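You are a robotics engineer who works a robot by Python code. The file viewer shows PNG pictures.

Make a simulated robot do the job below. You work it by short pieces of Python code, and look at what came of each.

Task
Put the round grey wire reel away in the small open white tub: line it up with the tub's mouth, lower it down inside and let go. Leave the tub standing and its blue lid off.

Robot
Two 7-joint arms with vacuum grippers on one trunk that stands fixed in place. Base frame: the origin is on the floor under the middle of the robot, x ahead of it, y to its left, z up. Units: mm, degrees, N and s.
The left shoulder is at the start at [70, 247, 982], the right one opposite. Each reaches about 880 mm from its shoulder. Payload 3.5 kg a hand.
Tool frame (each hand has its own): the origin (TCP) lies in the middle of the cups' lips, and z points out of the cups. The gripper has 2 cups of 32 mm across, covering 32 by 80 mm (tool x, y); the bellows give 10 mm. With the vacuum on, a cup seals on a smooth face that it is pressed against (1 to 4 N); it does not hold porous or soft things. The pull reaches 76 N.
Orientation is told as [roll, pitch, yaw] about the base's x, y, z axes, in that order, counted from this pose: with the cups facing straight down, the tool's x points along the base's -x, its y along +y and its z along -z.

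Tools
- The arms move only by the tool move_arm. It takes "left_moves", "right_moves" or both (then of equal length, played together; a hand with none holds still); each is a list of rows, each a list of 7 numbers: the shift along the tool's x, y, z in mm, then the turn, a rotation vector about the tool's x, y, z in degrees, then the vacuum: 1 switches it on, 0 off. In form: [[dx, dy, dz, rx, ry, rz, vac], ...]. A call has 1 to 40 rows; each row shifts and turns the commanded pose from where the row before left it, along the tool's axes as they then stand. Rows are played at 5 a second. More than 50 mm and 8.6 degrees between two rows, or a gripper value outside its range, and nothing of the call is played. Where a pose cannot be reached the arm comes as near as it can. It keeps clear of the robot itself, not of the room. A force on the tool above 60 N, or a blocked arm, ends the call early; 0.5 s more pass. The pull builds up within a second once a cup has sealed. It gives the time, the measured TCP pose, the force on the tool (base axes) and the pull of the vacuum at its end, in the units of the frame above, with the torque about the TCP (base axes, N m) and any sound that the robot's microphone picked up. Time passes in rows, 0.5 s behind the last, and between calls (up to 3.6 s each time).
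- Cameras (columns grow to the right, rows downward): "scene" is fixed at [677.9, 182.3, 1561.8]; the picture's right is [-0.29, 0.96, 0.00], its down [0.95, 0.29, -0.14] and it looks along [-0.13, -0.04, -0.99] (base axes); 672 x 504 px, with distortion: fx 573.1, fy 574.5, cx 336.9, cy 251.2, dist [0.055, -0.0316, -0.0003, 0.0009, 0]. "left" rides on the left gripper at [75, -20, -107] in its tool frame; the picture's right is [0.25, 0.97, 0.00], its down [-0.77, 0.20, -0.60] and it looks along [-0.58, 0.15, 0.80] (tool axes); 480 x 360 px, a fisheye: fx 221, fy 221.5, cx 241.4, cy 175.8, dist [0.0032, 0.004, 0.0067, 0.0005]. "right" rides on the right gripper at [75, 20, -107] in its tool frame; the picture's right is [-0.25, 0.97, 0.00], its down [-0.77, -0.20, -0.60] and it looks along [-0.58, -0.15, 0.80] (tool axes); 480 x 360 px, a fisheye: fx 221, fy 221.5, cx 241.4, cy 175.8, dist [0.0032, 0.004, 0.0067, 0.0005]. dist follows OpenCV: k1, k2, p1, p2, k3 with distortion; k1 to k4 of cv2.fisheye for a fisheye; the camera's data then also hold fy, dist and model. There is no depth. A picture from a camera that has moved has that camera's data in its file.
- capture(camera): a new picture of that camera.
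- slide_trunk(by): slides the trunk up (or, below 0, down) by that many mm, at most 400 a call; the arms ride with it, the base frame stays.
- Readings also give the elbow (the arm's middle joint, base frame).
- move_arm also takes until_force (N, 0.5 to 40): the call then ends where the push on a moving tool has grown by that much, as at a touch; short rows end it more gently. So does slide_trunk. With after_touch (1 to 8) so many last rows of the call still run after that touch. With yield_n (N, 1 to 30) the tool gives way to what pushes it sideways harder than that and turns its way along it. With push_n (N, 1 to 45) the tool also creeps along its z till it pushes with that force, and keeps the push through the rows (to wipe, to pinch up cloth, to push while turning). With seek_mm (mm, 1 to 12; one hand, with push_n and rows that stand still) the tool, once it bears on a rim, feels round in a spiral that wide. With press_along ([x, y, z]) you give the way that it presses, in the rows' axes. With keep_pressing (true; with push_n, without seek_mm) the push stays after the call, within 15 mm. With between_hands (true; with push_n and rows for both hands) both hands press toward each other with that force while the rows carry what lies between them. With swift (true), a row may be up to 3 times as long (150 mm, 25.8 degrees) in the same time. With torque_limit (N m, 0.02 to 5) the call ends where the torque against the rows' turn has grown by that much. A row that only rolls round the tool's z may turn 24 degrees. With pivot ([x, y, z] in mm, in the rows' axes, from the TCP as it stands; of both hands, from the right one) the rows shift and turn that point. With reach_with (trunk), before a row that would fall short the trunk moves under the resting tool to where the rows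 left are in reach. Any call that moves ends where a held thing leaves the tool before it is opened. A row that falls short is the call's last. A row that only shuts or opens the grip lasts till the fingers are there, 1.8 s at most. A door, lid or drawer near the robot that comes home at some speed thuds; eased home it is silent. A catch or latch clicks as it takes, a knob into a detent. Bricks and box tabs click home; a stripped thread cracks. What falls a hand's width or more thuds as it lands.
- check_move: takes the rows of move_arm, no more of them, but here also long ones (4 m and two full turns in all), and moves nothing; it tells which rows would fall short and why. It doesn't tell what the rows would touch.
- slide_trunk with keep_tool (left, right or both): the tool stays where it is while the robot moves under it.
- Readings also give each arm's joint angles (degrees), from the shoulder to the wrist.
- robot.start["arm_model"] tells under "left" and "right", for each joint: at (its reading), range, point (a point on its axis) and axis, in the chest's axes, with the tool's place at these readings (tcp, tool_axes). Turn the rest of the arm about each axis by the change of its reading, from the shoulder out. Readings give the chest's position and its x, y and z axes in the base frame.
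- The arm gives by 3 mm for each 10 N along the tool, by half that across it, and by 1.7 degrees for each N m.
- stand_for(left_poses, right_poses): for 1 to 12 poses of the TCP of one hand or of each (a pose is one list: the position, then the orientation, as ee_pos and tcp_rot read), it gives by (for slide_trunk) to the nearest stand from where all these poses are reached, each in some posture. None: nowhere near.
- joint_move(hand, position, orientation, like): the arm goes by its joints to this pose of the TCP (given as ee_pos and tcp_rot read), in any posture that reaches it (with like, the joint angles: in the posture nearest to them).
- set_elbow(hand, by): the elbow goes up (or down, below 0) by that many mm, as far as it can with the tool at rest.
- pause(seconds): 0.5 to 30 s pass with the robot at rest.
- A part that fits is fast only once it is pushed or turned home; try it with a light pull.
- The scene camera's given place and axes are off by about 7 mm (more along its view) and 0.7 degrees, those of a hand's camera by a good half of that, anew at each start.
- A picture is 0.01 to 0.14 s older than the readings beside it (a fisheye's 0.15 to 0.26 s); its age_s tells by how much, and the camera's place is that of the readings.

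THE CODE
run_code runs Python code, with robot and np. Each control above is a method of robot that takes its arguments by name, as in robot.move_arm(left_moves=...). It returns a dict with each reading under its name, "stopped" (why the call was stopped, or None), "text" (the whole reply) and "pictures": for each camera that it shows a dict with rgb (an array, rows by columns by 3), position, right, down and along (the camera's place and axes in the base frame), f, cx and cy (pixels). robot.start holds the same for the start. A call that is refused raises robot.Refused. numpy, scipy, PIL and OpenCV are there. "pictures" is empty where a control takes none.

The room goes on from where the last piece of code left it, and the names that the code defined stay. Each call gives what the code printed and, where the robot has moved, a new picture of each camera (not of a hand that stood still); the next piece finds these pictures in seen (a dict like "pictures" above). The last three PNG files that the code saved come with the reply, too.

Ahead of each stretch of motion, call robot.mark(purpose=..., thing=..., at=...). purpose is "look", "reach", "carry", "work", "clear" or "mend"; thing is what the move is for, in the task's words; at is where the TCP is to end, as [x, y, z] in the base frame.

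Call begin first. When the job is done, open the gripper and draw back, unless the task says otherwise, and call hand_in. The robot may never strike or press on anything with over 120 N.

Request:
begin()

```text
The code runs in /workdir/runs/start0.
time_s: 0.0
left_ee_pos: [433.6, 344.3, 917.6]
left_tcp_rot: [0.0, 0.0, -0.1]
left_ft_force: [-0.5, -0.1, 1.4]
left_ft_torque: [-0.02, 0.0, 0.01]
left_pull: 0.1
left_joint angles: [165.1, -0.2, -18.6, 120.6, -6.9, -45.1, -13.1]
left_elbow: [187.6, 255.2, 1318.7]
right_ee_pos: [630.3, -138.7, 925.2]
right_tcp_rot: [0.0, -0.1, 0.1]
right_ft_force: [-0.9, -0.5, 0.1]
right_ft_torque: [-0.01, -0.04, -0.01]
right_pull: 0.0
right_joint angles: [139.7, -10.3, -0.2, 74.4, -18.2, -63.8, 22.9]
right_elbow: [321.7, -184.0, 1228.7]
trunk travel left (down, up): [-478.0, 362.0]
chest position: [0.4, -0.5, 981.9]
chest axes: [[1.0, 0.0, -0.0002], [0.0, 1.0, -0.0001], [0.0002, 0.0001, 1.0]]
at 0 s; pictures: scene, right, left
```

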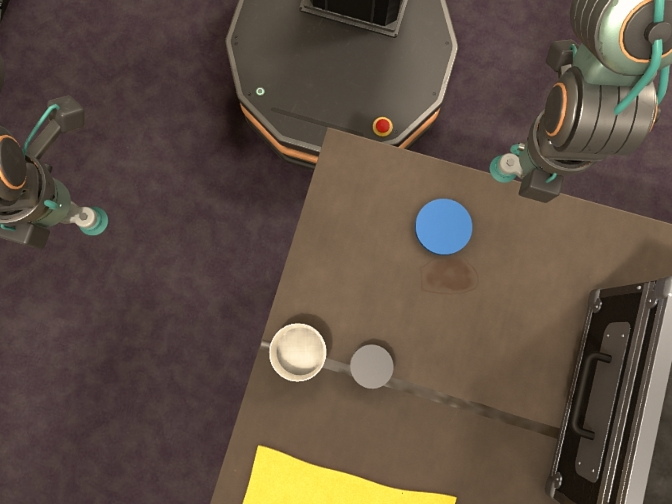

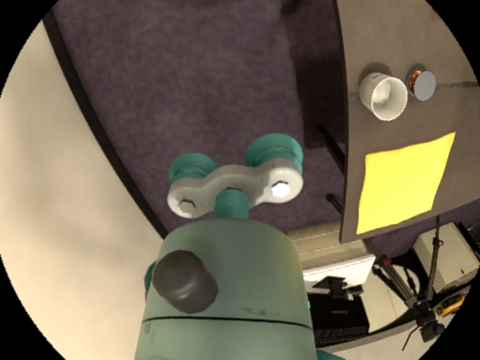

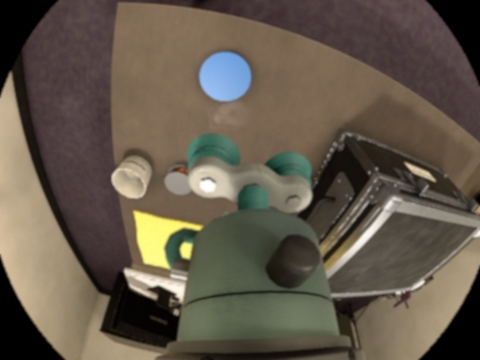

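```python
import cv2, PIL.Image as I
st=robot.start
print(st.keys())
P=st['pictures']
for k,v in P.items():
    print(k,{a:(b if a!='rgb' else b.shape) for a,b in v.items()})
print(st['arm_model'])
def crop(p,x0,y0,x1,y1,s,name):
    im=cv2.resize(p['rgb'][y0:y1,x0:x1],None,fx=s,fy=s,interpolation=cv2.INTER_CUBIC)
    I.fromarray(im).save(name)
crop(P['scene'],255,305,415,405,7,'a.png')
crop(P['right'],345,50,455,135,9,'b.png')
crop(P['left'],100,140,210,215,9,'c.png')
```

```text
dict_keys(['stopped', 'text', 'time_s', 'left_ee_pos', 'left_tcp_rot', 'left_ft_force', 'left_ft_torque', 'left_pull', 'left_joint angles', 'left_elbow', 'right_ee_pos', 'right_tcp_rot', 'right_ft_force', 'right_ft_torque', 'right_pull', 'right_joint angles', 'right_elbow', 'trunk travel left (down, up)', 'chest position', 'chest axes', 'pictures', 'arm_model'])
scene {'position': array([ 677.9,  182.3, 1561.8]), 'right': array([-0.2895,  0.9572,  0.    ]), 'down': array([ 0.9478,  0.2867, -0.1396]), 'along': array([-0.1336, -0.0404, -0.9902]), 'f': 573.1, 'cx': 336.9, 'cy': 251.2, 'fy': 574.5, 'dist': array([ 0.055 , -0.0316, -0.0003,  0.0009,  0.    ]), 'model': 'radial', 'age_s': 0.116, 'rgb': (504, 672, 3)}
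right {'position': array([ 557.7, -121. , 1033.4]), 'right': array([ 2.529e-01,  9.675e-01, -6.000e-04]), 'down': array([ 0.7709, -0.2012,  0.6044]), 'along': array([ 0.5846, -0.1533, -0.7966]), 'f': 221.0, 'cx': 241.4, 'cy': 175.8, 'fy': 221.5, 'dist': array([0.0032, 0.004 , 0.0067, 0.0005]), 'model': 'fisheye', 'age_s': 0.233, 'rgb': (360, 480, 3)}
left {'position': array([ 359.1,  324.4, 1025.4]), 'right': array([-2.524e-01,  9.676e-01, -5.000e-04]), 'down': array([0.7707, 0.2013, 0.6045]), 'along': array([ 0.5851,  0.1522, -0.7966]), 'f': 221.0, 'cx': 241.4, 'cy': 175.8, 'fy': 221.5, 'dist': array([0.0032, 0.004 , 0.0067, 0.0005]), 'model': 'fisheye', 'age_s': 0.191, 'rgb': (360, 480, 3)}
{'left': {'at': [165.1, -0.19, -18.6, 120.59, -6.92, -45.11, -13.06], 'range': [[-66.0, 170.0], [-23.0, 147.0], [-147.0, 147.0], [2.0, 144.0], [-84.0, 84.0], [-115.0, 115.0], [-172.0, 172.0]], 'point': [[69.8, 174.1, 0.1], [69.8, 246.6, 0.1], [97.4, 246.3, 103.7], [190.1, 255.4, 337.8], [380.0, 331.0, 180.5], [433.6, 343.5, 125.6], [433.6, 343.5, 70.6]], 'axis': [[0.0, -1.0, -0.0001], [-0.9664, 0.0, 0.2569], [-0.2569, 0.0033, -0.9664], [-0.3074, 0.9478, 0.085], [0.6874, 0.1594, 0.7086], [0.2259, -0.9741, 0.0], [-0.0001, -0.0001, 1.0]], 'slides': [False, False, False, False, False, False, False], 'tcp': [433.6, 343.5, -64.4], 'tool_axes': [[-1.0, 0.0, -0.0001], [0.0, 1.0, 0.0001], [0.0001, 0.0001, -1.0]]}, 'right': {'at': [139.69, -10.27, -0.22, 74.36, -18.16, -63.75, 22.9], 'range': [[-66.0, 170.0], [-23.0, 147.0], [-147.0, 147.0], [2.0, 144.0], [-84.0, 84.0], [-115.0, 115.0], [-172.0, 172.0]], 'point': [[69.8, -174.3, 0.1], [69.8, -246.8, 0.1], [138.1, -227.7, 80.5], [320.9, -183.2, 248.1], [565.7, -166.4, 168.4], [629.9, -139.3, 134.0], [629.9, -139.3, 79.0]], 'axis': [[0.0, -1.0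, -0.0001], [0.7626, 0.0, -0.6468], [0.6364, 0.1783, 0.7504], [-0.1125, 0.984, -0.1384], [-0.4071, -0.1727, -0.8969], [0.3894, -0.9211, 0.0005], [0.0002, -0.0005, -1.0]], 'slides': [False, False, False, False, False, False, False], 'tcp': [629.9, -139.4, -56.0], 'tool_axes': [[-1.0, -0.0003, -0.0002], [-0.0003, 1.0, -0.0005], [0.0002, -0.0005, -1.0]]}}
at 0 s; pictures: a.png, b.png, c.png
```

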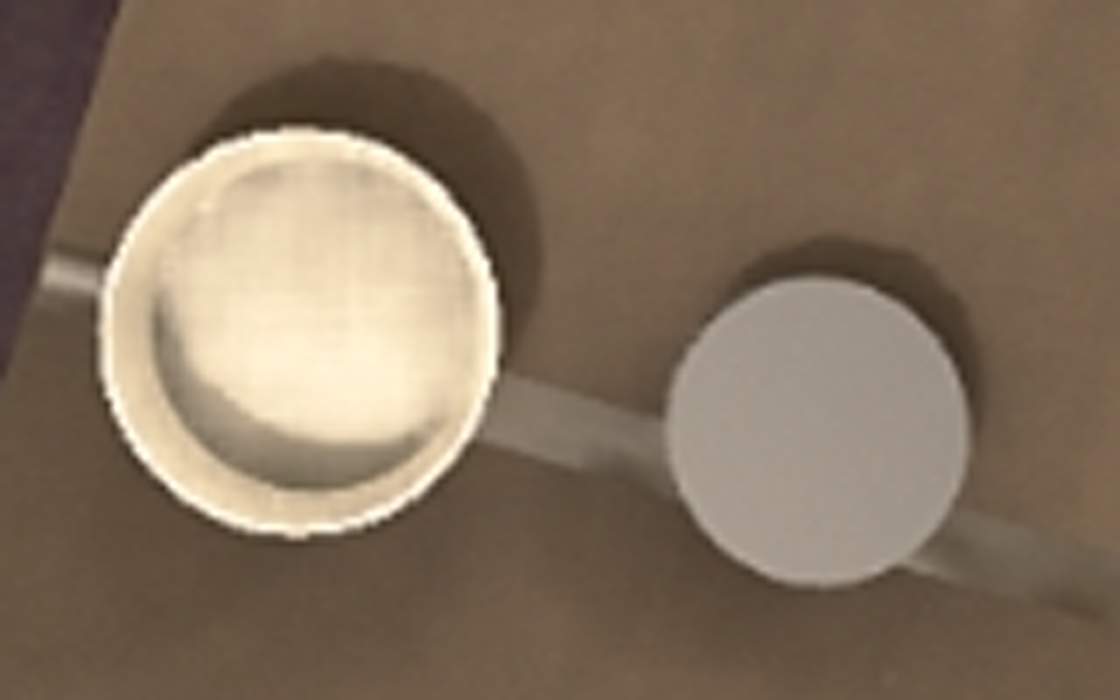

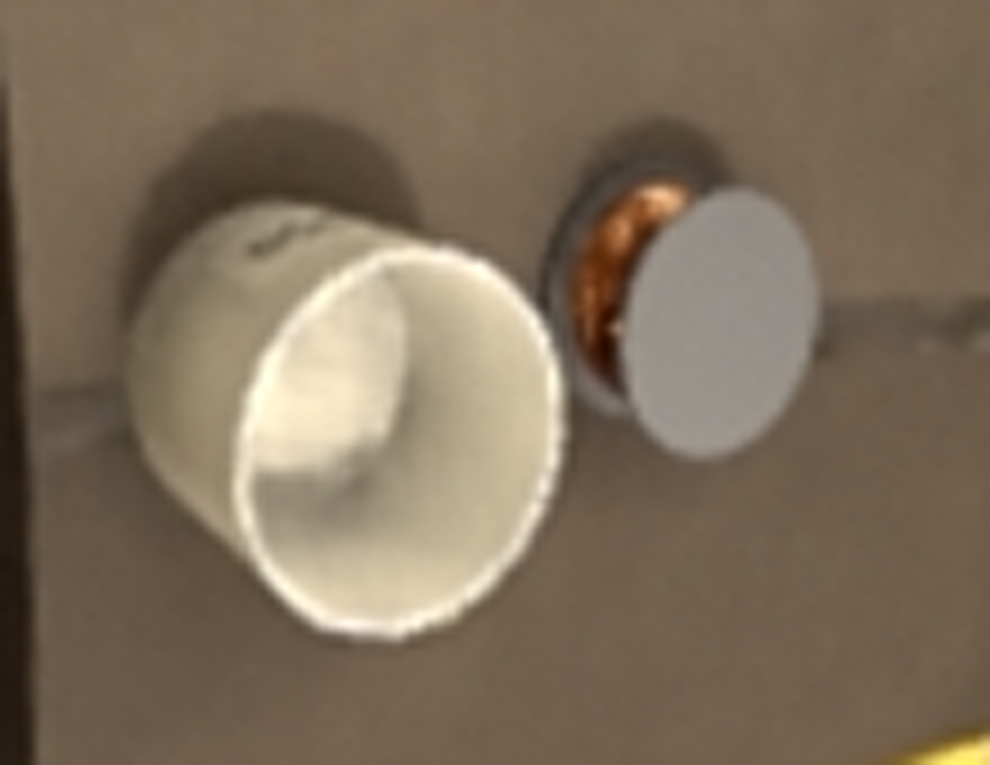

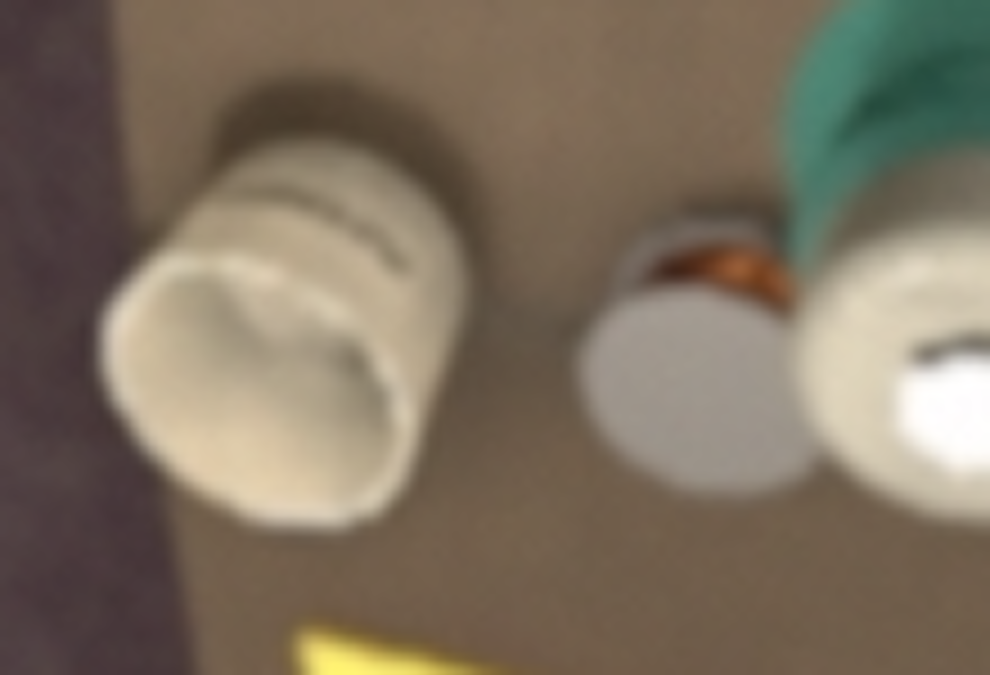

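```python
from scipy.optimize import least_squares
from scipy.spatial.transform import Rotation as R
def KM(p): return np.array([[p['f'],0,p['cx']],[0,p['fy'],p['cy']],[0,0,1.]])
def RM(p): return np.array([p['right'],p['down'],p['along']])
def rays(p,uv):
    uv=np.array(uv,float).reshape(-1,1,2)
    if p['model']=='fisheye': n=cv2.fisheye.undistortPoints(uv,KM(p),np.array(p['dist']))
    else: n=cv2.undistortPoints(uv,KM(p),np.array(p['dist']))
    n=n.reshape(-1,2); d=np.c_[n,np.ones(len(n))]@RM(p)
    return d/np.linalg.norm(d,axis=1)[:,None]
def proj(p,X):
    X=(np.array(X,float).reshape(-1,3)-p['position'])@RM(p).T
    if p['model']=='fisheye':
        r=np.hypot(X[:,0],X[:,1]); th=np.arctan2(r,X[:,2]); k=p['dist']
        td=th*(1+k[0]*th**2+k[1]*th**4+k[2]*th**6+k[3]*th**8)
        return np.c_[p['f']*td*X[:,0]/r+p['cx'],p['fy']*td*X[:,1]/r+p['cy']]
    return cv2.projectPoints(X.reshape(-1,1,3),np.zeros(3),np.zeros(3),KM(p),np.array(p['dist']))[0].reshape(-1,2)
def onz(p,uv,z):
    d=rays(p,uv); return p['position']+d*((z-p['position'][2])/d[:,2])[:,None]
def tri(obs):
    A=np.zeros((3,3));b=np.zeros(3)
    for p,uv in obs:
        d=rays(p,uv)[0];M=np.eye(3)-np.outer(d,d);A+=M;b+=M@p['position']
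    X=np.linalg.solve(A,b)
    return X,[np.round(proj(p,X)[0]-uv,1) for p,uv in obs]
def uncrop(x,y,x0,y0,s): return (x0+(x+.5)/s-.5,y0+(y+.5)/s-.5)
S,Rr,L=P['scene'],P['right'],P['left']
print('reel',tri([(S,uncrop(818,431,255,305,7)),(Rr,uncrop(722,323,345,50,9)),(L,uncrop(708,392,100,140,9))]))
print('tub',tri([(S,uncrop(300,332,255,305,7)),(Rr,uncrop(400,442,345,50,9)),(L,uncrop(260,392,100,140,9))]))
print('lid',tri([(S,(444,226)),(L,(225,76))]))
print('table corner',tri([(S,(328,127.5)),(L,(118,2))]))
print('cloth corner',tri([(S,(258.5,446)),(L,(133,210)),(Rr,(366,155))]))
print('cloth corner',tri([(S,(456,497)),(Rr,(455,132))]))
```

```text
reel (array([710.52832229, 256.80286023, 631.93092314]), [array([ 4.4, -0.1]), array([-1.6, -0.1]), array([-1.7,  0.9])])
tub (array([723.16418769, 137.59510991, 654.42008446]), [array([3.6, 0.1]), array([-1.5,  0.2]), array([-1.2,  0.6])])
lid (array([451.68269797, 311.15643281, 584.08229137]), [array([2.1, 1.4]), array([-1.9, -1.1])])
table corner (array([332.66617912,  60.64834361, 570.10346726]), [array([-0.3, -1. ]), array([0.4, 0.7])])
cloth corner (array([886.8212743 , 116.93540393, 600.28453177]), [array([1.9, 0.7]), array([-0.6,  1.1]), array([-1.1, -1.3])])
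cloth corner (array([864.74566069, 431.92796898, 618.73082695]), [array([ 0.1, -0.1]), array([-0. ,  0.1])])
at 0 s; pictures: none, as the robot has not moved
```

```python
def avgcap(cam,n=6):
    ps=[robot.capture(camera=cam)['pictures'][cam] for _ in range(n)]
    p=dict(ps[-1]); p['f32']=np.mean([q['rgb'].astype(np.float32) for q in ps],0); p['rgb']=p['f32'].round().astype(np.uint8); return p
S0=avgcap('scene',3);R0=avgcap('right',3);L0=avgcap('left',3)
crop(R0,150,115,320,245,6,'a.png')
crop(L0,170,115,340,245,6,'b.png')
a=cv2.resize(S0['rgb'][160:260,20:120],None,fx=7,fy=7,interpolation=cv2.INTER_CUBIC)
b=cv2.resize(S0['rgb'][115:215,475:575],None,fx=7,fy=7,interpolation=cv2.INTER_CUBIC)
I.fromarray(np.hstack([a,b])).save('c.png')
```

```text
at 0 s; pictures: a.png, b.png, c.png
```

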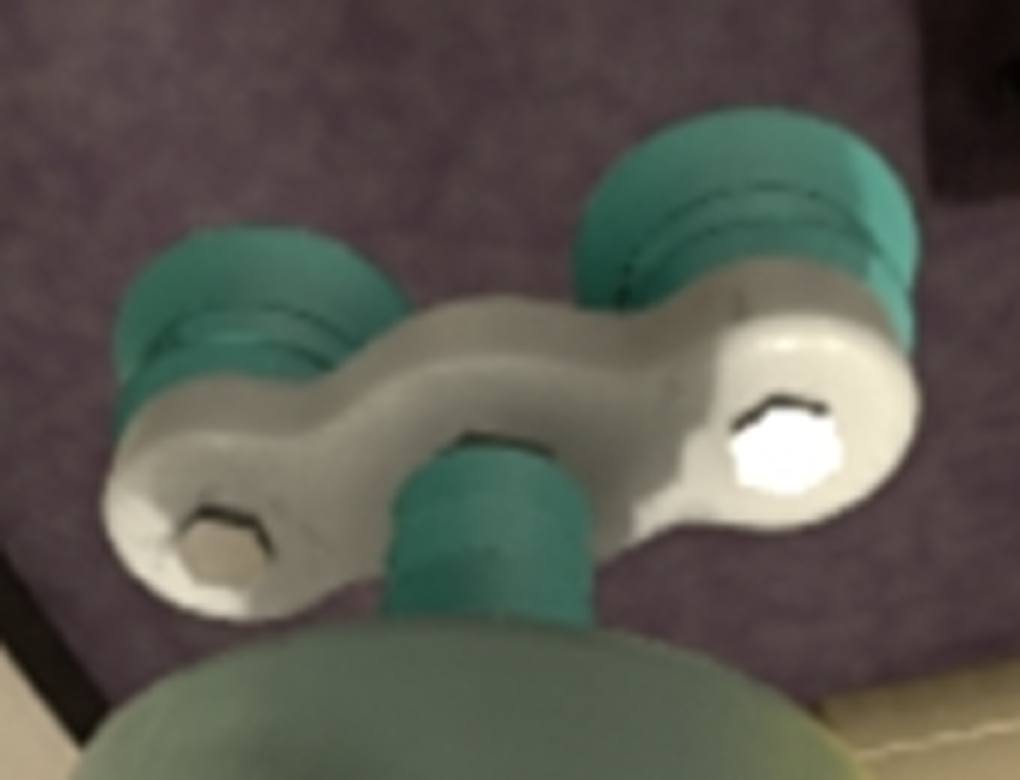

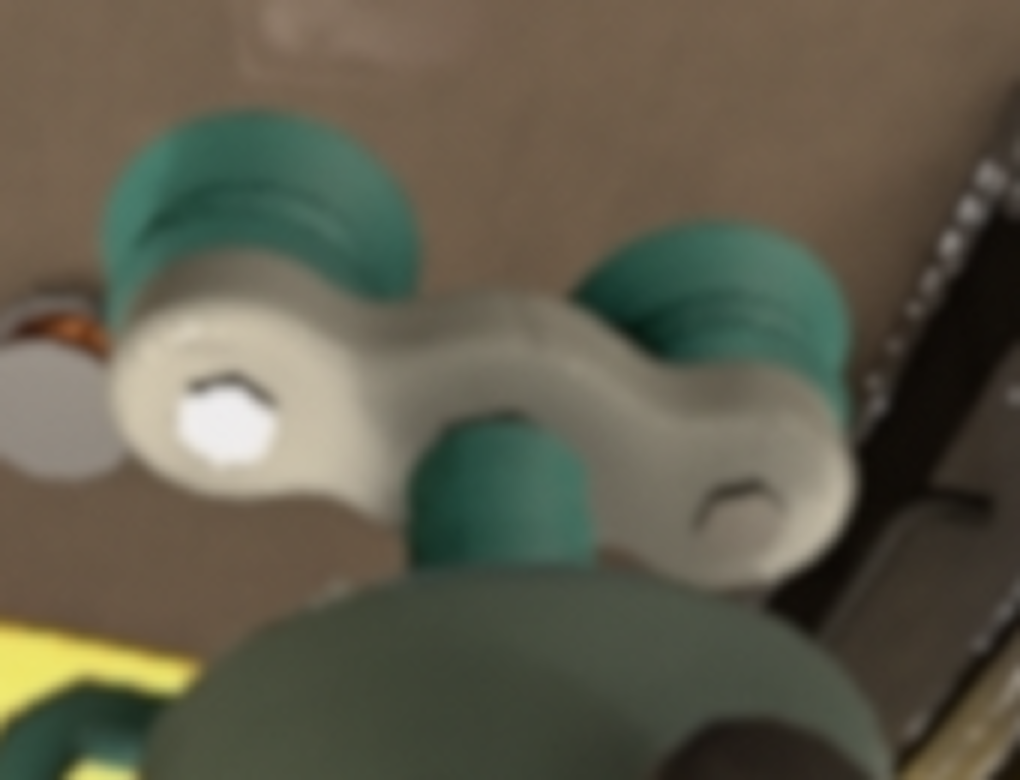

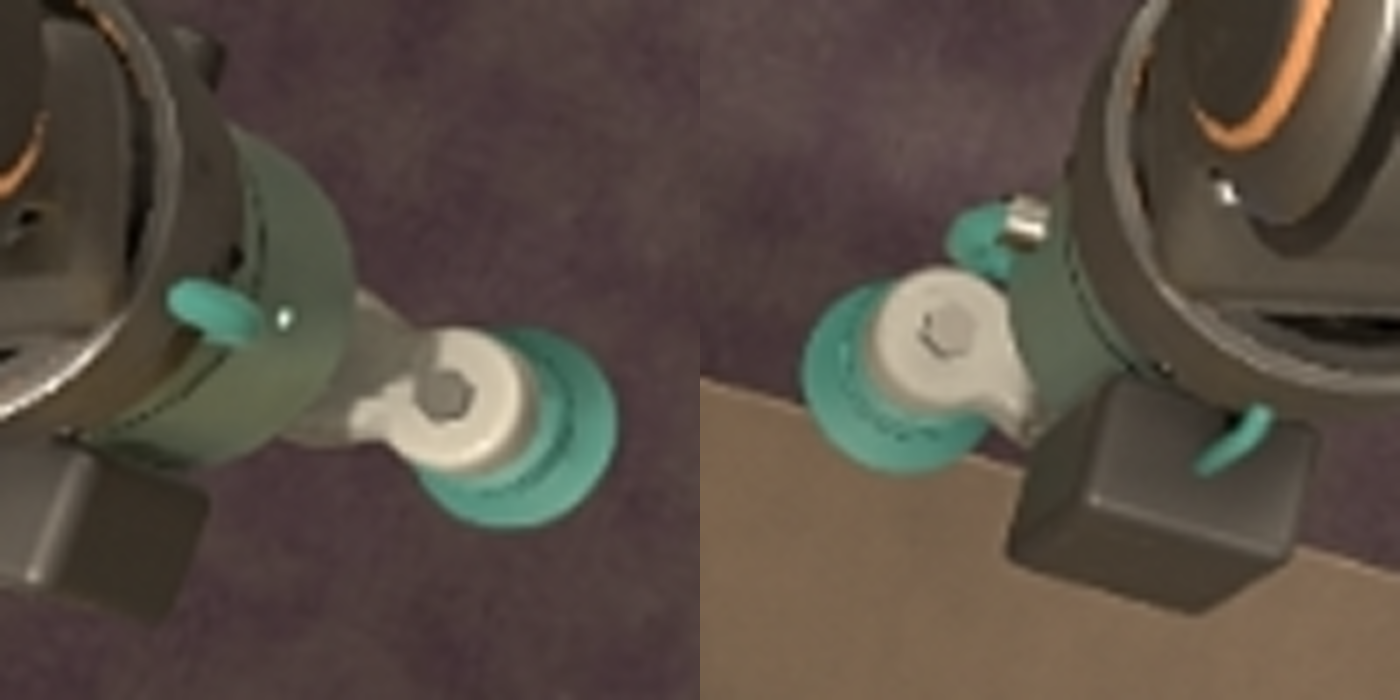

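```python
from scipy.ndimage import map_coordinates, gaussian_filter1d
def tool_R(rot): return R.from_euler('xyz',rot,degrees=True).as_matrix()@np.diag([-1,1,-1.])
def circ(c,r,n=90,Rm=np.eye(3),a0=0,a1=360):
    a=np.radians(np.linspace(a0,a1,n,endpoint=False)); return np.array(c)+np.c_[r*np.cos(a),r*np.sin(a),0*a]@Rm.T
def refine(p,uv,nrm,w=2.5):
    im=p.get('f32',p['rgb'].astype(np.float32)); t=np.arange(-w-1,w+1.01,.1); out=[];gs=[]
    for q,n in zip(uv,nrm):
        xy=q+t[:,None]*n
        pr=np.stack([map_coordinates(im[:,:,c],[xy[:,1],xy[:,0]],order=1) for c in range(3)],1)
        g=np.linalg.norm(gaussian_filter1d(pr,5,axis=0,order=1),axis=1); g[np.abs(t)>w]=0
        i=g.argmax(); out.append(xy[i]); gs.append(g[i]*10)
    return np.array(out),np.array(gs)
def ell_edge(p,pts,a0=0,a1=360,w=1.8,step=6):
    (cx,cy),(A,B),ang=cv2.fitEllipseDirect(np.array(pts,np.float32))
    t=np.radians(np.arange(0,360,step)); Rm=np.array([[np.cos(np.radians(ang)),-np.sin(np.radians(ang))],[np.sin(np.radians(ang)),np.cos(np.radians(ang))]])
    uv=np.c_[A/2*np.cos(t),B/2*np.sin(t)]@Rm.T; n=np.c_[np.cos(t)/A,np.sin(t)/B]@Rm.T; n/=np.linalg.norm(n,axis=1)[:,None]
    an=np.degrees(np.arctan2(-uv[:,1],uv[:,0])); m=((an-a0)%360)<=(a1-a0)
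    return refine(p,uv[m]+[cx,cy],n[m],w)[0]
U=lambda pts,x0,y0,s:[uncrop(x,y,x0,y0,s) for x,y in pts]
E={}
E['S','reel']=ell_edge(S0,U([(818,275),(970,431),(818,587),(665,431),(925,320),(710,540)],255,305,7))
E['S','tub']=ell_edge(S0,U([(300,126),(501,330),(300,538),(99,330),(442,185),(158,478)],255,305,7))
E['R','reel']=ell_edge(R0,U([(750,187),(820,290),(700,460),(622,350),(660,235),(785,400)],345,50,9))
E['R','tub']=ell_edge(R0,U([(430,245),(566,410),(380,638),(233,490),(290,315),(510,560)],345,50,9),w=1.3)
E['L','reel']=ell_edge(L0,U([(690,287),(580,370),(620,455),(730,497),(810,465),(790,315)],100,140,9),60,310)
E['L','tub']=ell_edge(L0,U([(200,250),(100,345),(170,470),(310,530),(415,440),(340,300)],100,140,9),160,330)
E['S','lid']=ell_edge(S0,[(444,198),(472,226),(444,254),(416,226),(464,206),(424,246)])
E['L','lid']=ell_edge(L0,[(225,51),(251,76),(225,101),(199,76),(243,58),(207,94)])
E['R','R+']=ell_edge(R0,U([(575,270),(620,165),(760,107),(880,160),(920,245),(750,390)],150,115,6),-5,185)
E['R','R-']=ell_edge(R0,U([(113,345),(160,255),(260,226),(360,252),(408,310),(270,450)],150,115,6),20,185)
E['L','L-']=ell_edge(L0,U([(103,240),(140,155),(250,108),(375,165),(423,260),(270,390)],170,115,6),-5,185)
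E['L','L+']=ell_edge(L0,U([(575,295),(630,240),(715,220),(810,255),(850,335),(700,440)],170,115,6),-5,160)
E['S','R+']=ell_edge(S0,U([(520,328),(590,355),(619,425),(590,497),(510,528),(425,478)],20,160,7),-150,80)
E['S','L-']=ell_edge(S0,U([(165,285),(120,320),(103,375),(130,445),(200,473),(270,443)],475,115,7),115,315)
def show(p,x0,y0,x1,y1,s,sets):
    im=cv2.resize(p['rgb'][y0:y1,x0:x1],None,fx=s,fy=s,interpolation=cv2.INTER_CUBIC).copy()
    cols=[(255,0,0),(0,0,255),(255,0,255),(0,255,0),(255,128,0),(0,255,255)]
    for i,uv in enumerate(sets):
        for u,v in uv: cv2.circle(im,(int(round((u-x0+.5)*s-.5)),int(round((v-y0+.5)*s-.5))),2,cols[i%6],-1)
    return im
I.fromarray(show(S0,60,140,530,400,3,[v for k,v in E.items() if k[0]=='S'])).save('a.png')
I.fromarray(show(R0,160,55,450,200,5,[v for k,v in E.items() if k[0]=='R'])).save('b.png')
I.fromarray(show(L0,100,40,330,210,5,[v for k,v in E.items() if k[0]=='L'])).save('c.png')
```

```text
at 0 s; pictures: a.png, b.png, c.png
```

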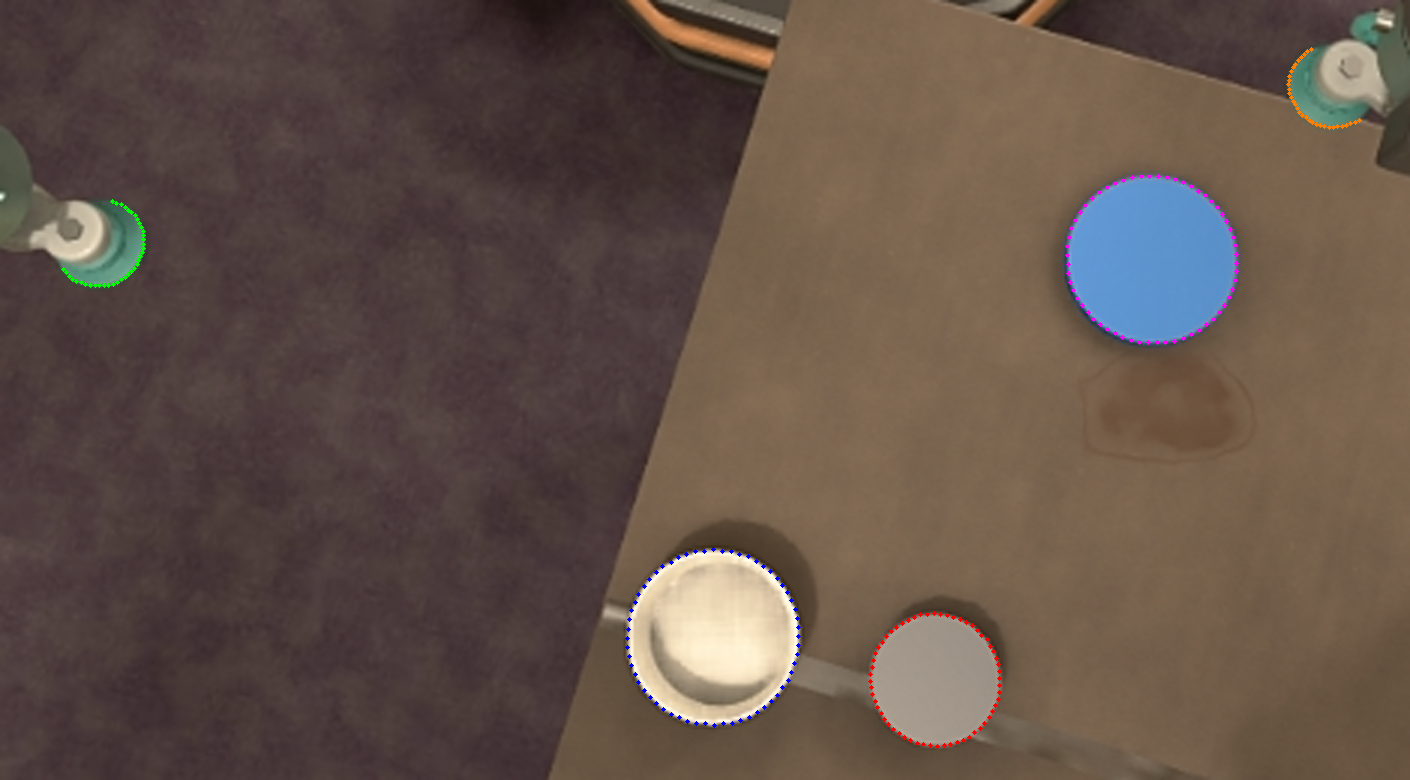

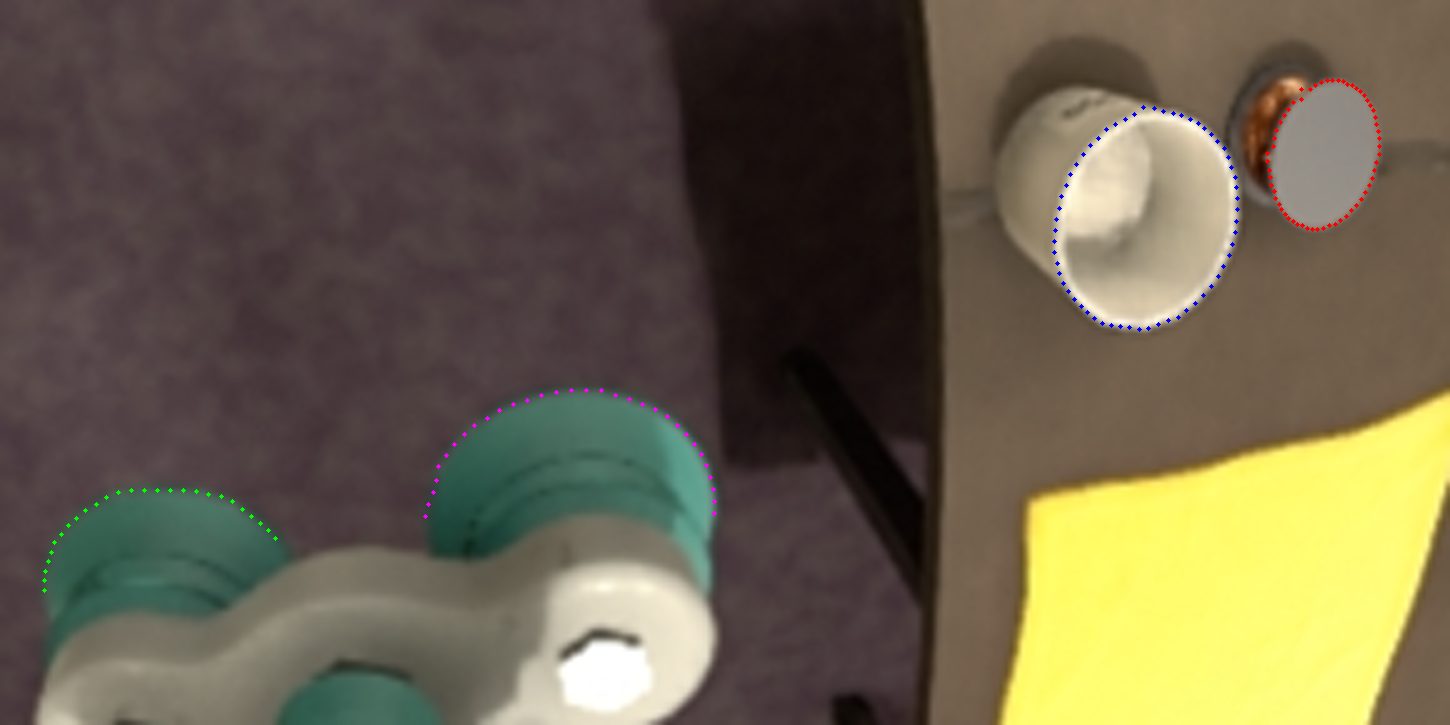

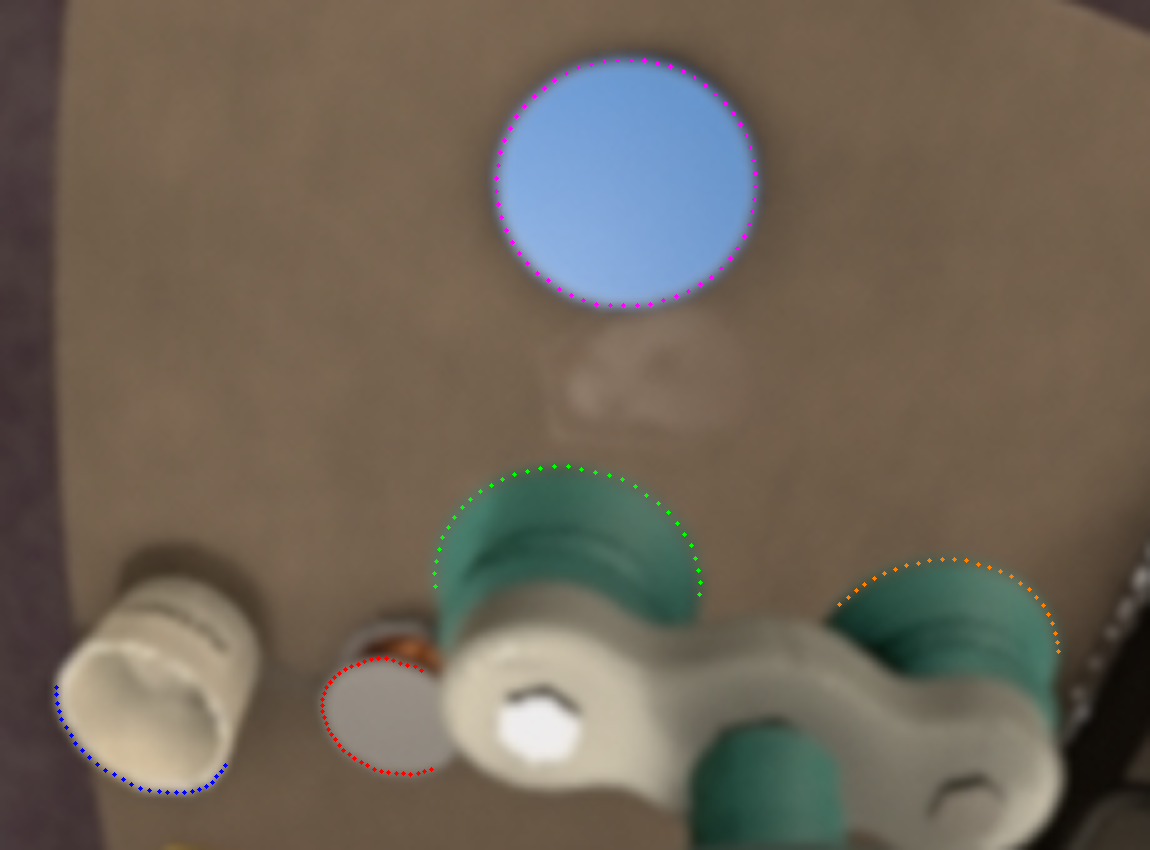

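```python
def corr(p,c):
    q=dict(p); M=RM(p); u,_,vt=np.linalg.svd(M); M=u@vt
    M2=R.from_rotvec(np.radians(c[3:6])).as_matrix()@M
    q['position']=p['position']+c[:3]@M; q['right'],q['down'],q['along']=M2; return q
def circ_res(p,uv,c,r,Rm=np.eye(3)):
    d=rays(p,uv)@Rm; o=(p['position']-c)@Rm
    X=o+d*(-o[2]/d[:,2])[:,None]; a=np.arctan2(X[:,1],X[:,0])
    f=lambda a,rr:proj(p,c+np.c_[rr*np.cos(a),rr*np.sin(a),0*a]@Rm.T)
    q=f(a,r); t=f(a+.01,r)-q; n=np.c_[t[:,1],-t[:,0]]; n/=np.linalg.norm(n,axis=1)[:,None]
    n*=np.sign(((f(a,r+1)-q)*n).sum(1))[:,None]
    return ((uv-q)*n).sum(1)
def line_edge(p,pts,n=8,w=2.5):
    o=[]
    for a,b in zip(pts[:-1],pts[1:]):
        a=np.array(a,float);b=np.array(b,float);t=(b-a)/np.linalg.norm(b-a)
        uv=a+np.linspace(0,1,n,endpoint=False)[:,None]*(b-a)
        o.append(refine(p,uv,np.tile([t[1],-t[0]],(n,1)),w)[0])
    return np.vstack(o)
views={'S':(S0,0,st),'R':(R0,1,st),'L':(L0,2,st)}
LN={('S','side'):line_edge(S0,[(313,176),(266,330)],12),('S','side2'):line_edge(S0,[(257,358),(213,500)],12),
    ('S','near'):line_edge(S0,[(415,151),(485,171)],8),('S','near2'):line_edge(S0,[(570,194),(660,220)],8),
    ('L','side'):line_edge(L0,[(116,15),(113,50),(111,100),(113,150)],5),
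    ('L','near'):line_edge(L0,[(130,2.5),(180,6),(240,16),(300,35),(360,60),(420,93)],4,3),
    ('R','side'):line_edge(R0,[(339,10),(345,55),(347,85)],5,1.5),('R','side2'):line_edge(R0,[(348,105),(348,160),(345,200),(340,235)],5,1.5)}
names=['reel','tub','lid']
def unpack(x):
    return dict(cam=x[:18].reshape(3,6),obj={n:x[18+4*i:22+4*i] for i,n in enumerate(names)},tab=x[30:34],cupz=x[34],cupr=x[35])
def resid(x,verbose=False):
    u=unpack(x); out=[]
    V={k:corr(p,u['cam'][i]) for k,(p,i,s) in views.items()}
    for (v,n),uv in E.items():
        if n in names: o=u['obj'][n]; r=circ_res(V[v],uv,o[:3],o[3])
        else:
            h='left' if n[0]=='L' else 'right'; s=views[v][2]; Rm=tool_R(s[h+'_tcp_rot'])
            c=np.array(s[h+'_ee_pos'])+Rm@[0,24 if n[1]=='+' else -24,u['cupz']]
            r=circ_res(V[v],uv,c,u['cupr'],Rm)
        if verbose: print(v,n,len(r),r.mean().round(2),r.std().round(2))
        m=r.mean(); r=r-m*0.6
        out.append(r/0.25*np.sqrt(8/len(r)))
    for (v,n),uv in LN.items():
        tx,ty,tz,ta=u['tab']; X=onz(V[v],uv,tz)-[tx,ty,tz]; ta=np.radians(ta)
        nn=np.array([-np.sin(ta),np.cos(ta),0]) if n.startswith('side') else np.array([np.cos(ta),np.sin(ta),0])
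        dist=np.linalg.norm(X+[tx,ty,tz]-V[v]['position'],axis=1)
        r=X@nn/dist*V[v]['f']
        if verbose: print(v,n,len(r),r.mean().round(2),r.std().round(2))
        out.append(r/0.5*np.sqrt(3/len(r)))
    c=u['cam']
    out+= [c[0]/[5,5,9,.5,.5,.5],c[1]/[3,3,4,.3,.3,.3],c[2]/[3,3,4,.3,.3,.3],[(u['cupz']+.5)/.7,(u['cupr']-16)/.3]]
    return np.concatenate(out)
x0=np.r_[np.zeros(18),710,257,632,35,723,137,654,44,452,311,584,48,333,60,575,0,0,16.]
def solve(x0):
    s=least_squares(resid,x0,loss='soft_l1',diff_step=None,x_scale=1.0,jac='3-point'); u=unpack(s.x); sd=unpack(np.sqrt(np.diag(np.linalg.inv(s.jac.T@s.jac))))
    np.set_printoptions(precision=2,suppress=True); resid(s.x,True); print(u); print('sd',sd); return s.x
xs=solve(x0)
```

```text
S reel 60 -0.02 0.13
S tub 60 -0.25 0.14
R reel 60 0.02 0.23
R tub 60 0.16 0.24
L reel 40 0.06 0.14
L tub 28 0.29 0.16
S lid 60 -0.08 0.11
L lid 60 0.08 0.1
R R+ 32 0.16 0.2
R R- 27 -0.0 0.28
L L- 32 -0.12 0.12
L L+ 26 0.07 0.12
S R+ 38 0.03 0.12
S L- 33 0.11 0.14
S side 12 0.13 0.09
S side2 12 0.03 0.11
S near 8 0.01 0.13
S near2 8 -0.02 0.14
L side 15 -0.12 0.1
L near 20 -0.06 0.5
R side 10 -0.07 0.08
R side2 15 -0.13 0.64
{'cam': array([[  3.39,  -3.84, -10.21,  -0.17,  -0.32,  -0.22],
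       [  5.69,  -0.31,   3.64,  -0.26,  -0.23,   0.36],
       [ -5.41,   2.73,  -4.82,   0.06,  -0.04,   0.07]]), 'obj': {'reel': array([705.76, 256.13, 641.38,  34.25]), 'tub': array([716.93, 137.89, 667.76,  44.77]), 'lid': array([449.23, 310.24, 620.35,  47.77])}, 'tab': array([333.18,  70.63, 606.12,   0.04]), 'cupz': np.float64(-0.38438990082280444), 'cupr': np.float64(16.389077087907978)}
sd {'cam': array([[2.01, 2.42, 0.86, 0.21, 0.15, 0.03],
       [0.31, 0.55, 0.65, 0.17, 0.13, 0.12],
       [0.34, 0.58, 0.66, 0.17, 0.13, 0.13]]), 'obj': {'reel': array([1.  , 0.74, 1.95, 0.29]), 'tub': array([0.92, 0.55, 1.81, 0.29]), 'lid': array([0.88, 0.89, 2.19, 0.32])}, 'tab': array([1.21, 0.86, 2.24, 0.09]), 'cupz': np.float64(0.6991207301929525), 'cupr': np.float64(0.10225031404778902)}
at 0 s; pictures: none, as the robot has not moved
```

```python
u=unpack(xs); V={k:corr(p,u['cam'][i]) for k,(p,i,s) in views.items()}
tb=u['obj']['tub']; rl=u['obj']['reel']; tz=u['tab'][2]
def ov(p): return [proj(p,circ(tb[:3],42,60)),proj(p,circ([*tb[:2],tz+2],40,60)),proj(p,circ([*tb[:2],tz],44,60)),proj(p,circ([*rl[:2],tz],rl[3],60))]
I.fromarray(show(V['S'],260,315,335,390,13,ov(V['S']))).save('a.png')
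I.fromarray(show(V['R'],350,58,445,128,13,ov(V['R']))).save('b.png')
I.fromarray(show(V['L'],105,145,200,205,13,ov(V['L']))).save('c.png')
g=V['S']['f32'].mean(2)
for a0 in (0,90,180,270):
    print(a0,[(float(r),int(map_coordinates(g,proj(V['S'],circ(tb[:3],r,30,a0=a0-30,a1=a0+30))[:,::-1].T,order=3).mean())) for r in np.arange(37,48,1.)])
print(robot.stand_for(left_poses=[[706,263,700,0,0,0],[706,263,635,0,0,0],[717,138,730,0,0,0],[717,138,635,0,0,0]])['text'])
print(robot.check_move(left_moves=[[-272,-81,217,0,0,0,0],[0,0,65,0,0,0,0],[0,0,-90,0,0,0,0],[-11,-125,0,0,0,0,0],[0,0,90,0,0,0,0]])['text'])
```

```text
0 [(37.0, 191), (38.0, 197), (39.0, 201), (40.0, 203), (41.0, 208), (42.0, 228), (43.0, 237), (44.0, 173), (45.0, 90), (46.0, 66), (47.0, 72)]
90 [(37.0, 188), (38.0, 194), (39.0, 201), (40.0, 207), (41.0, 213), (42.0, 230), (43.0, 244), (44.0, 192), (45.0, 109), (46.0, 78), (47.0, 83)]
180 [(37.0, 190), (38.0, 195), (39.0, 204), (40.0, 216), (41.0, 223), (42.0, 235), (43.0, 239), (44.0, 183), (45.0, 93), (46.0, 48), (47.0, 52)]
270 [(37.0, 193), (38.0, 197), (39.0, 201), (40.0, 202), (41.0, 206), (42.0, 226), (43.0, 235), (44.0, 190), (45.0, 115), (46.0, 81), (47.0, 87)]
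by: -100.0
every row is in reach
at 0 s; pictures: scene, a.png, b.png, c.png
```

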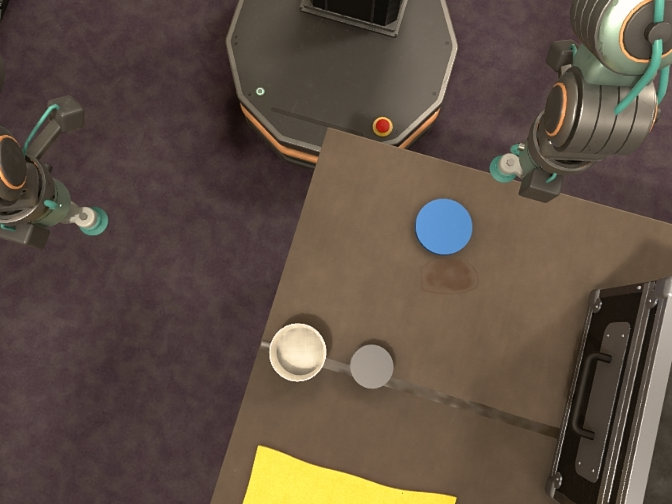

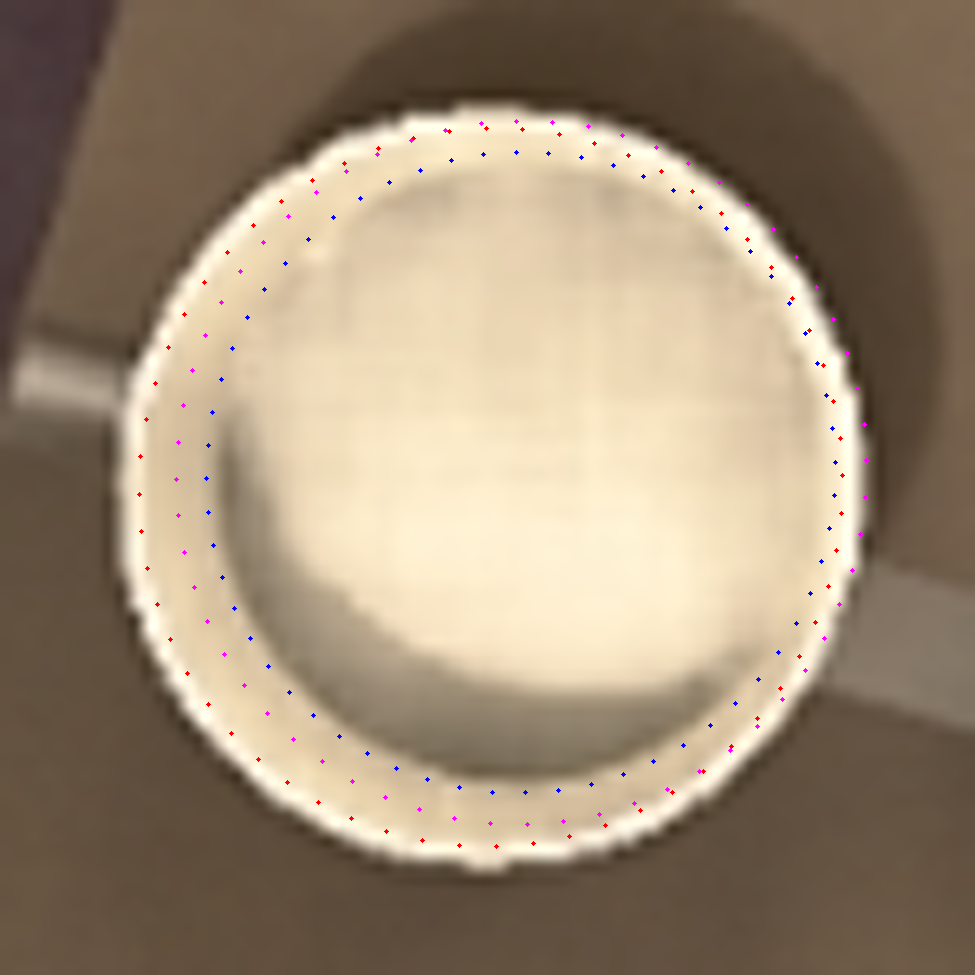

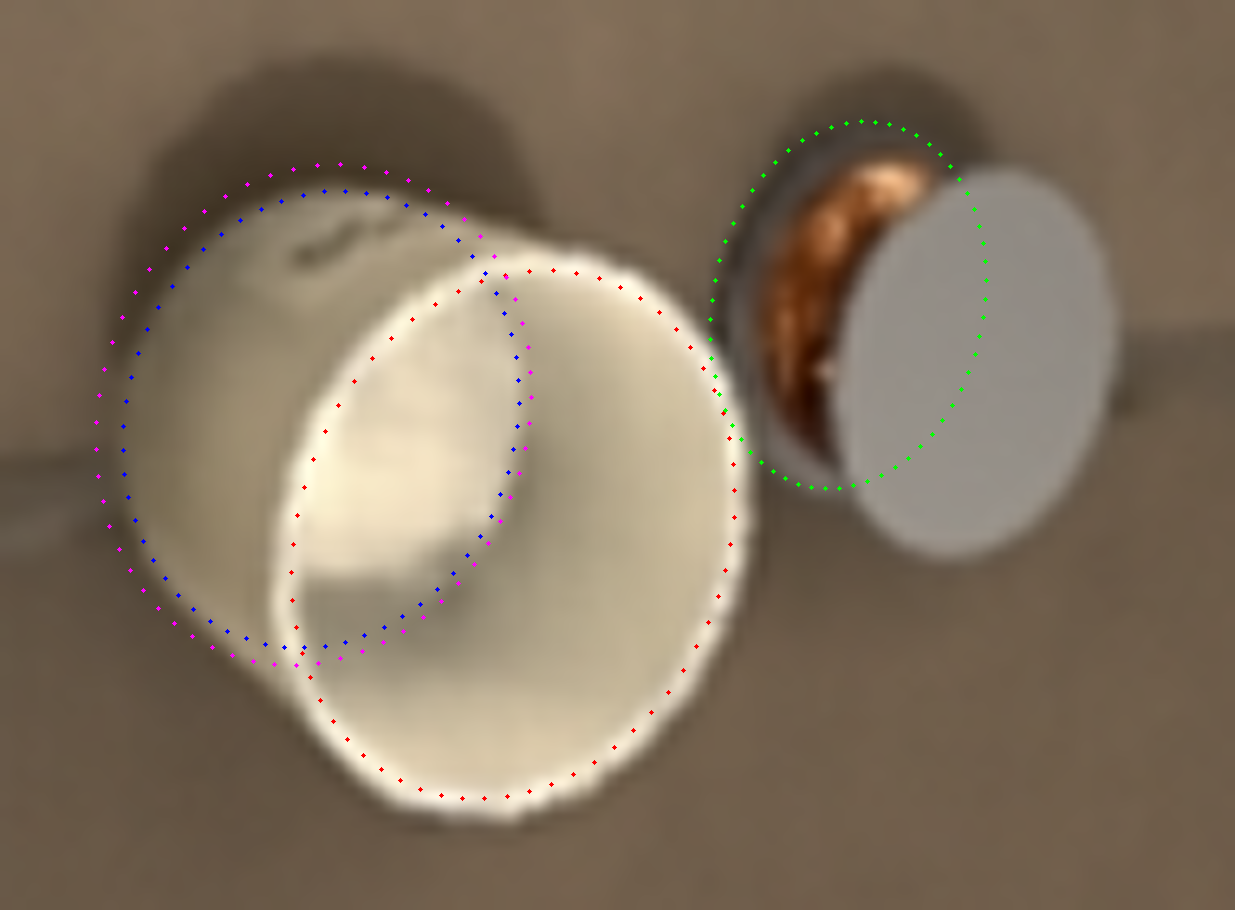

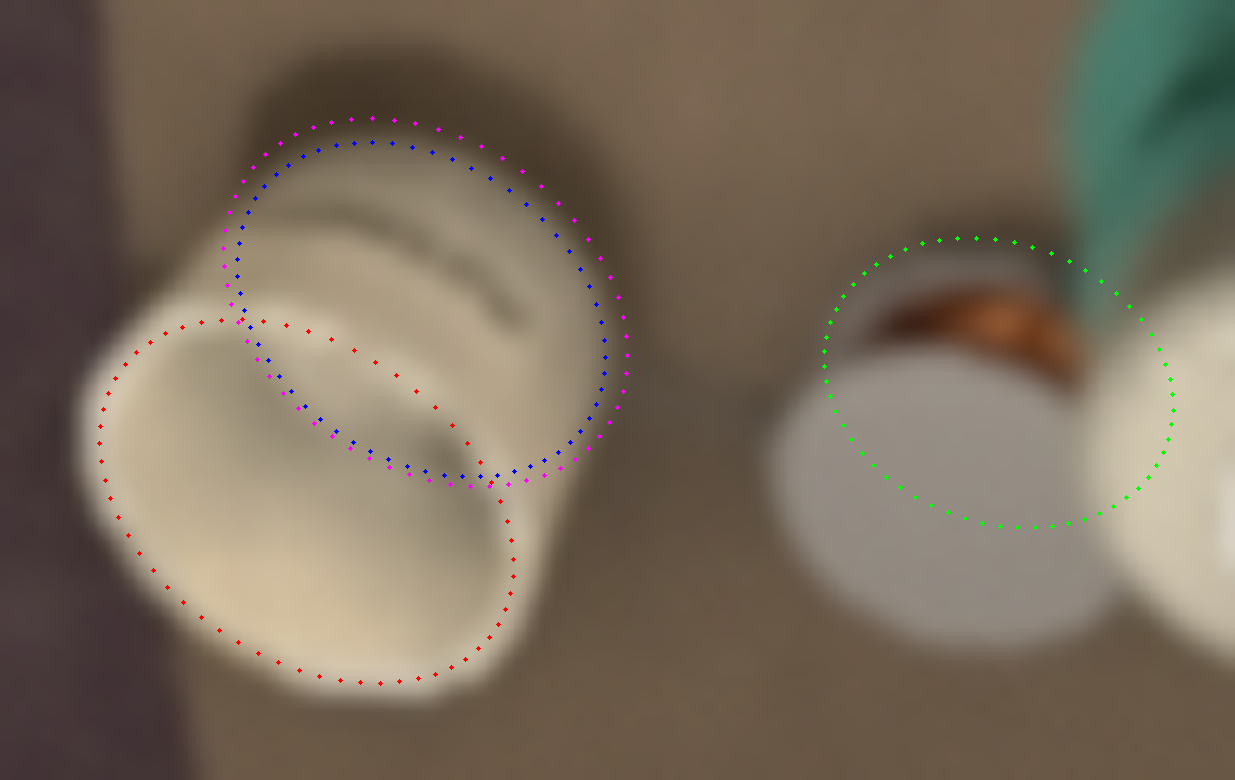

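```python
def rows_to(s,pts,vac,rot=(0,0,0),hand='left'):
    p=np.array(s[hand+'_ee_pos'],float); Rc=tool_R(s[hand+'_tcp_rot']); n=len(pts)
    rv=np.zeros(3) if rot is None else R.from_matrix(Rc.T@tool_R(rot)).as_rotvec()/n
    rows=[]
    for q in pts:
        rows.append([*map(float,Rc.T@(np.array(q)-p)),*map(float,np.degrees(rv)),vac]); p=np.array(q,float); Rc=Rc@R.from_rotvec(rv).as_matrix()
    return rows
def bez(ctrl,n):
    from math import comb
    c=np.array(ctrl,float); k=len(c)-1; t=np.linspace(0,1,400)
    B=sum(comb(k,i)*(t**i*(1-t)**(k-i))[:,None]*c[i] for i in range(k+1))
    l=np.r_[0,np.cumsum(np.linalg.norm(np.diff(B,axis=0),axis=1))]; w=np.linspace(0,1,n+1)[1:]; w=(3*w**2-2*w**3)*l[-1]
    return np.stack([np.interp(w,l,B[:,j]) for j in range(3)],1)
robot.mark(purpose='reach',thing='round grey wire reel',at=[705.8,262.6,641])
s1=robot.slide_trunk(by=-100); print(s1['text'])
S1=avgcap('scene',3);R1=avgcap('right',3);L1=avgcap('left',3)
tgt=np.array([705.8,262.6,672.])
s2=robot.move_arm(left_moves=rows_to(s1,bez([s1['left_ee_pos'],tgt+[-20,6,70],tgt],12),0)); print(s2['text'])
S2=avgcap('scene',3);R2=avgcap('right',3);L2=avgcap('left',3)
crop(L2,0,80,330,300,4,'a.png'); crop(R2,340,40,480,200,7,'b.png')
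```

```text
time_s: 1.8
left_ee_pos: [432.7, 344.0, 817.6]
left_tcp_rot: [0.0, 0.0, -0.1]
left_ft_force: [-0.5, 0.3, 0.1]
left_ft_torque: [-0.01, -0.01, 0.01]
left_pull: 0.0
left_joint angles: [165.1, -0.2, -18.6, 120.5, -6.9, -45.2, -13.0]
left_elbow: [187.4, 256.2, 1220.6]
right_ee_pos: [630.5, -139.7, 826.6]
right_tcp_rot: [0.0, -0.1, 0.1]
right_ft_force: [-0.5, -0.4, -0.8]
right_ft_torque: [-0.01, 0.02, -0.04]
right_pull: 0.0
right_joint angles: [139.8, -10.3, -0.2, 74.4, -18.3, -63.8, 23.0]
right_elbow: [319.2, -183.0, 1131.9]
trunk travel left (down, up): [-378.0, 462.0]
chest position: [1.8, -0.5, 882.1]
chest axes: [[1.0, 0.0, 0.0], [0.0, 1.0, -0.0001], [0.0, 0.0001, 1.0]]
time_s: 4.6
left_ee_pos: [706.6, 262.3, 671.4]
left_tcp_rot: [0.0, 0.1, -0.1]
left_ft_force: [0.4, 1.0, 0.0]
left_ft_torque: [0.01, -0.01, -0.04]
left_pull: 0.1
left_joint angles: [115.4, 0.7, -3.0, 56.6, -4.6, -58.9, 2.0]
left_elbow: [404.2, 251.4, 1010.2]
right_ee_pos: [630.0, -139.0, 825.6]
right_tcp_rot: [0.0, -0.1, 0.1]
right_ft_force: [-0.4, 0.3, -0.4]
right_ft_torque: [0.01, -0.06, -0.02]
right_pull: 0.2
right_joint angles: [139.7, -10.3, -0.3, 74.4, -18.3, -63.7, 23.0]
right_elbow: [319.2, -183.0, 1131.9]
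left joints allow a turn about the tool's z of: [240.0, -240.0]
trunk travel left (down, up): [-378.0, 462.0]
chest position: [2.0, -0.5, 882.1]
chest axes: [[1.0, 0.0, -0.0002], [0.0, 1.0, -0.0001], [0.0002, 0.0001, 1.0]]
at 5 s; pictures: scene, right, left, a.png, b.png
```

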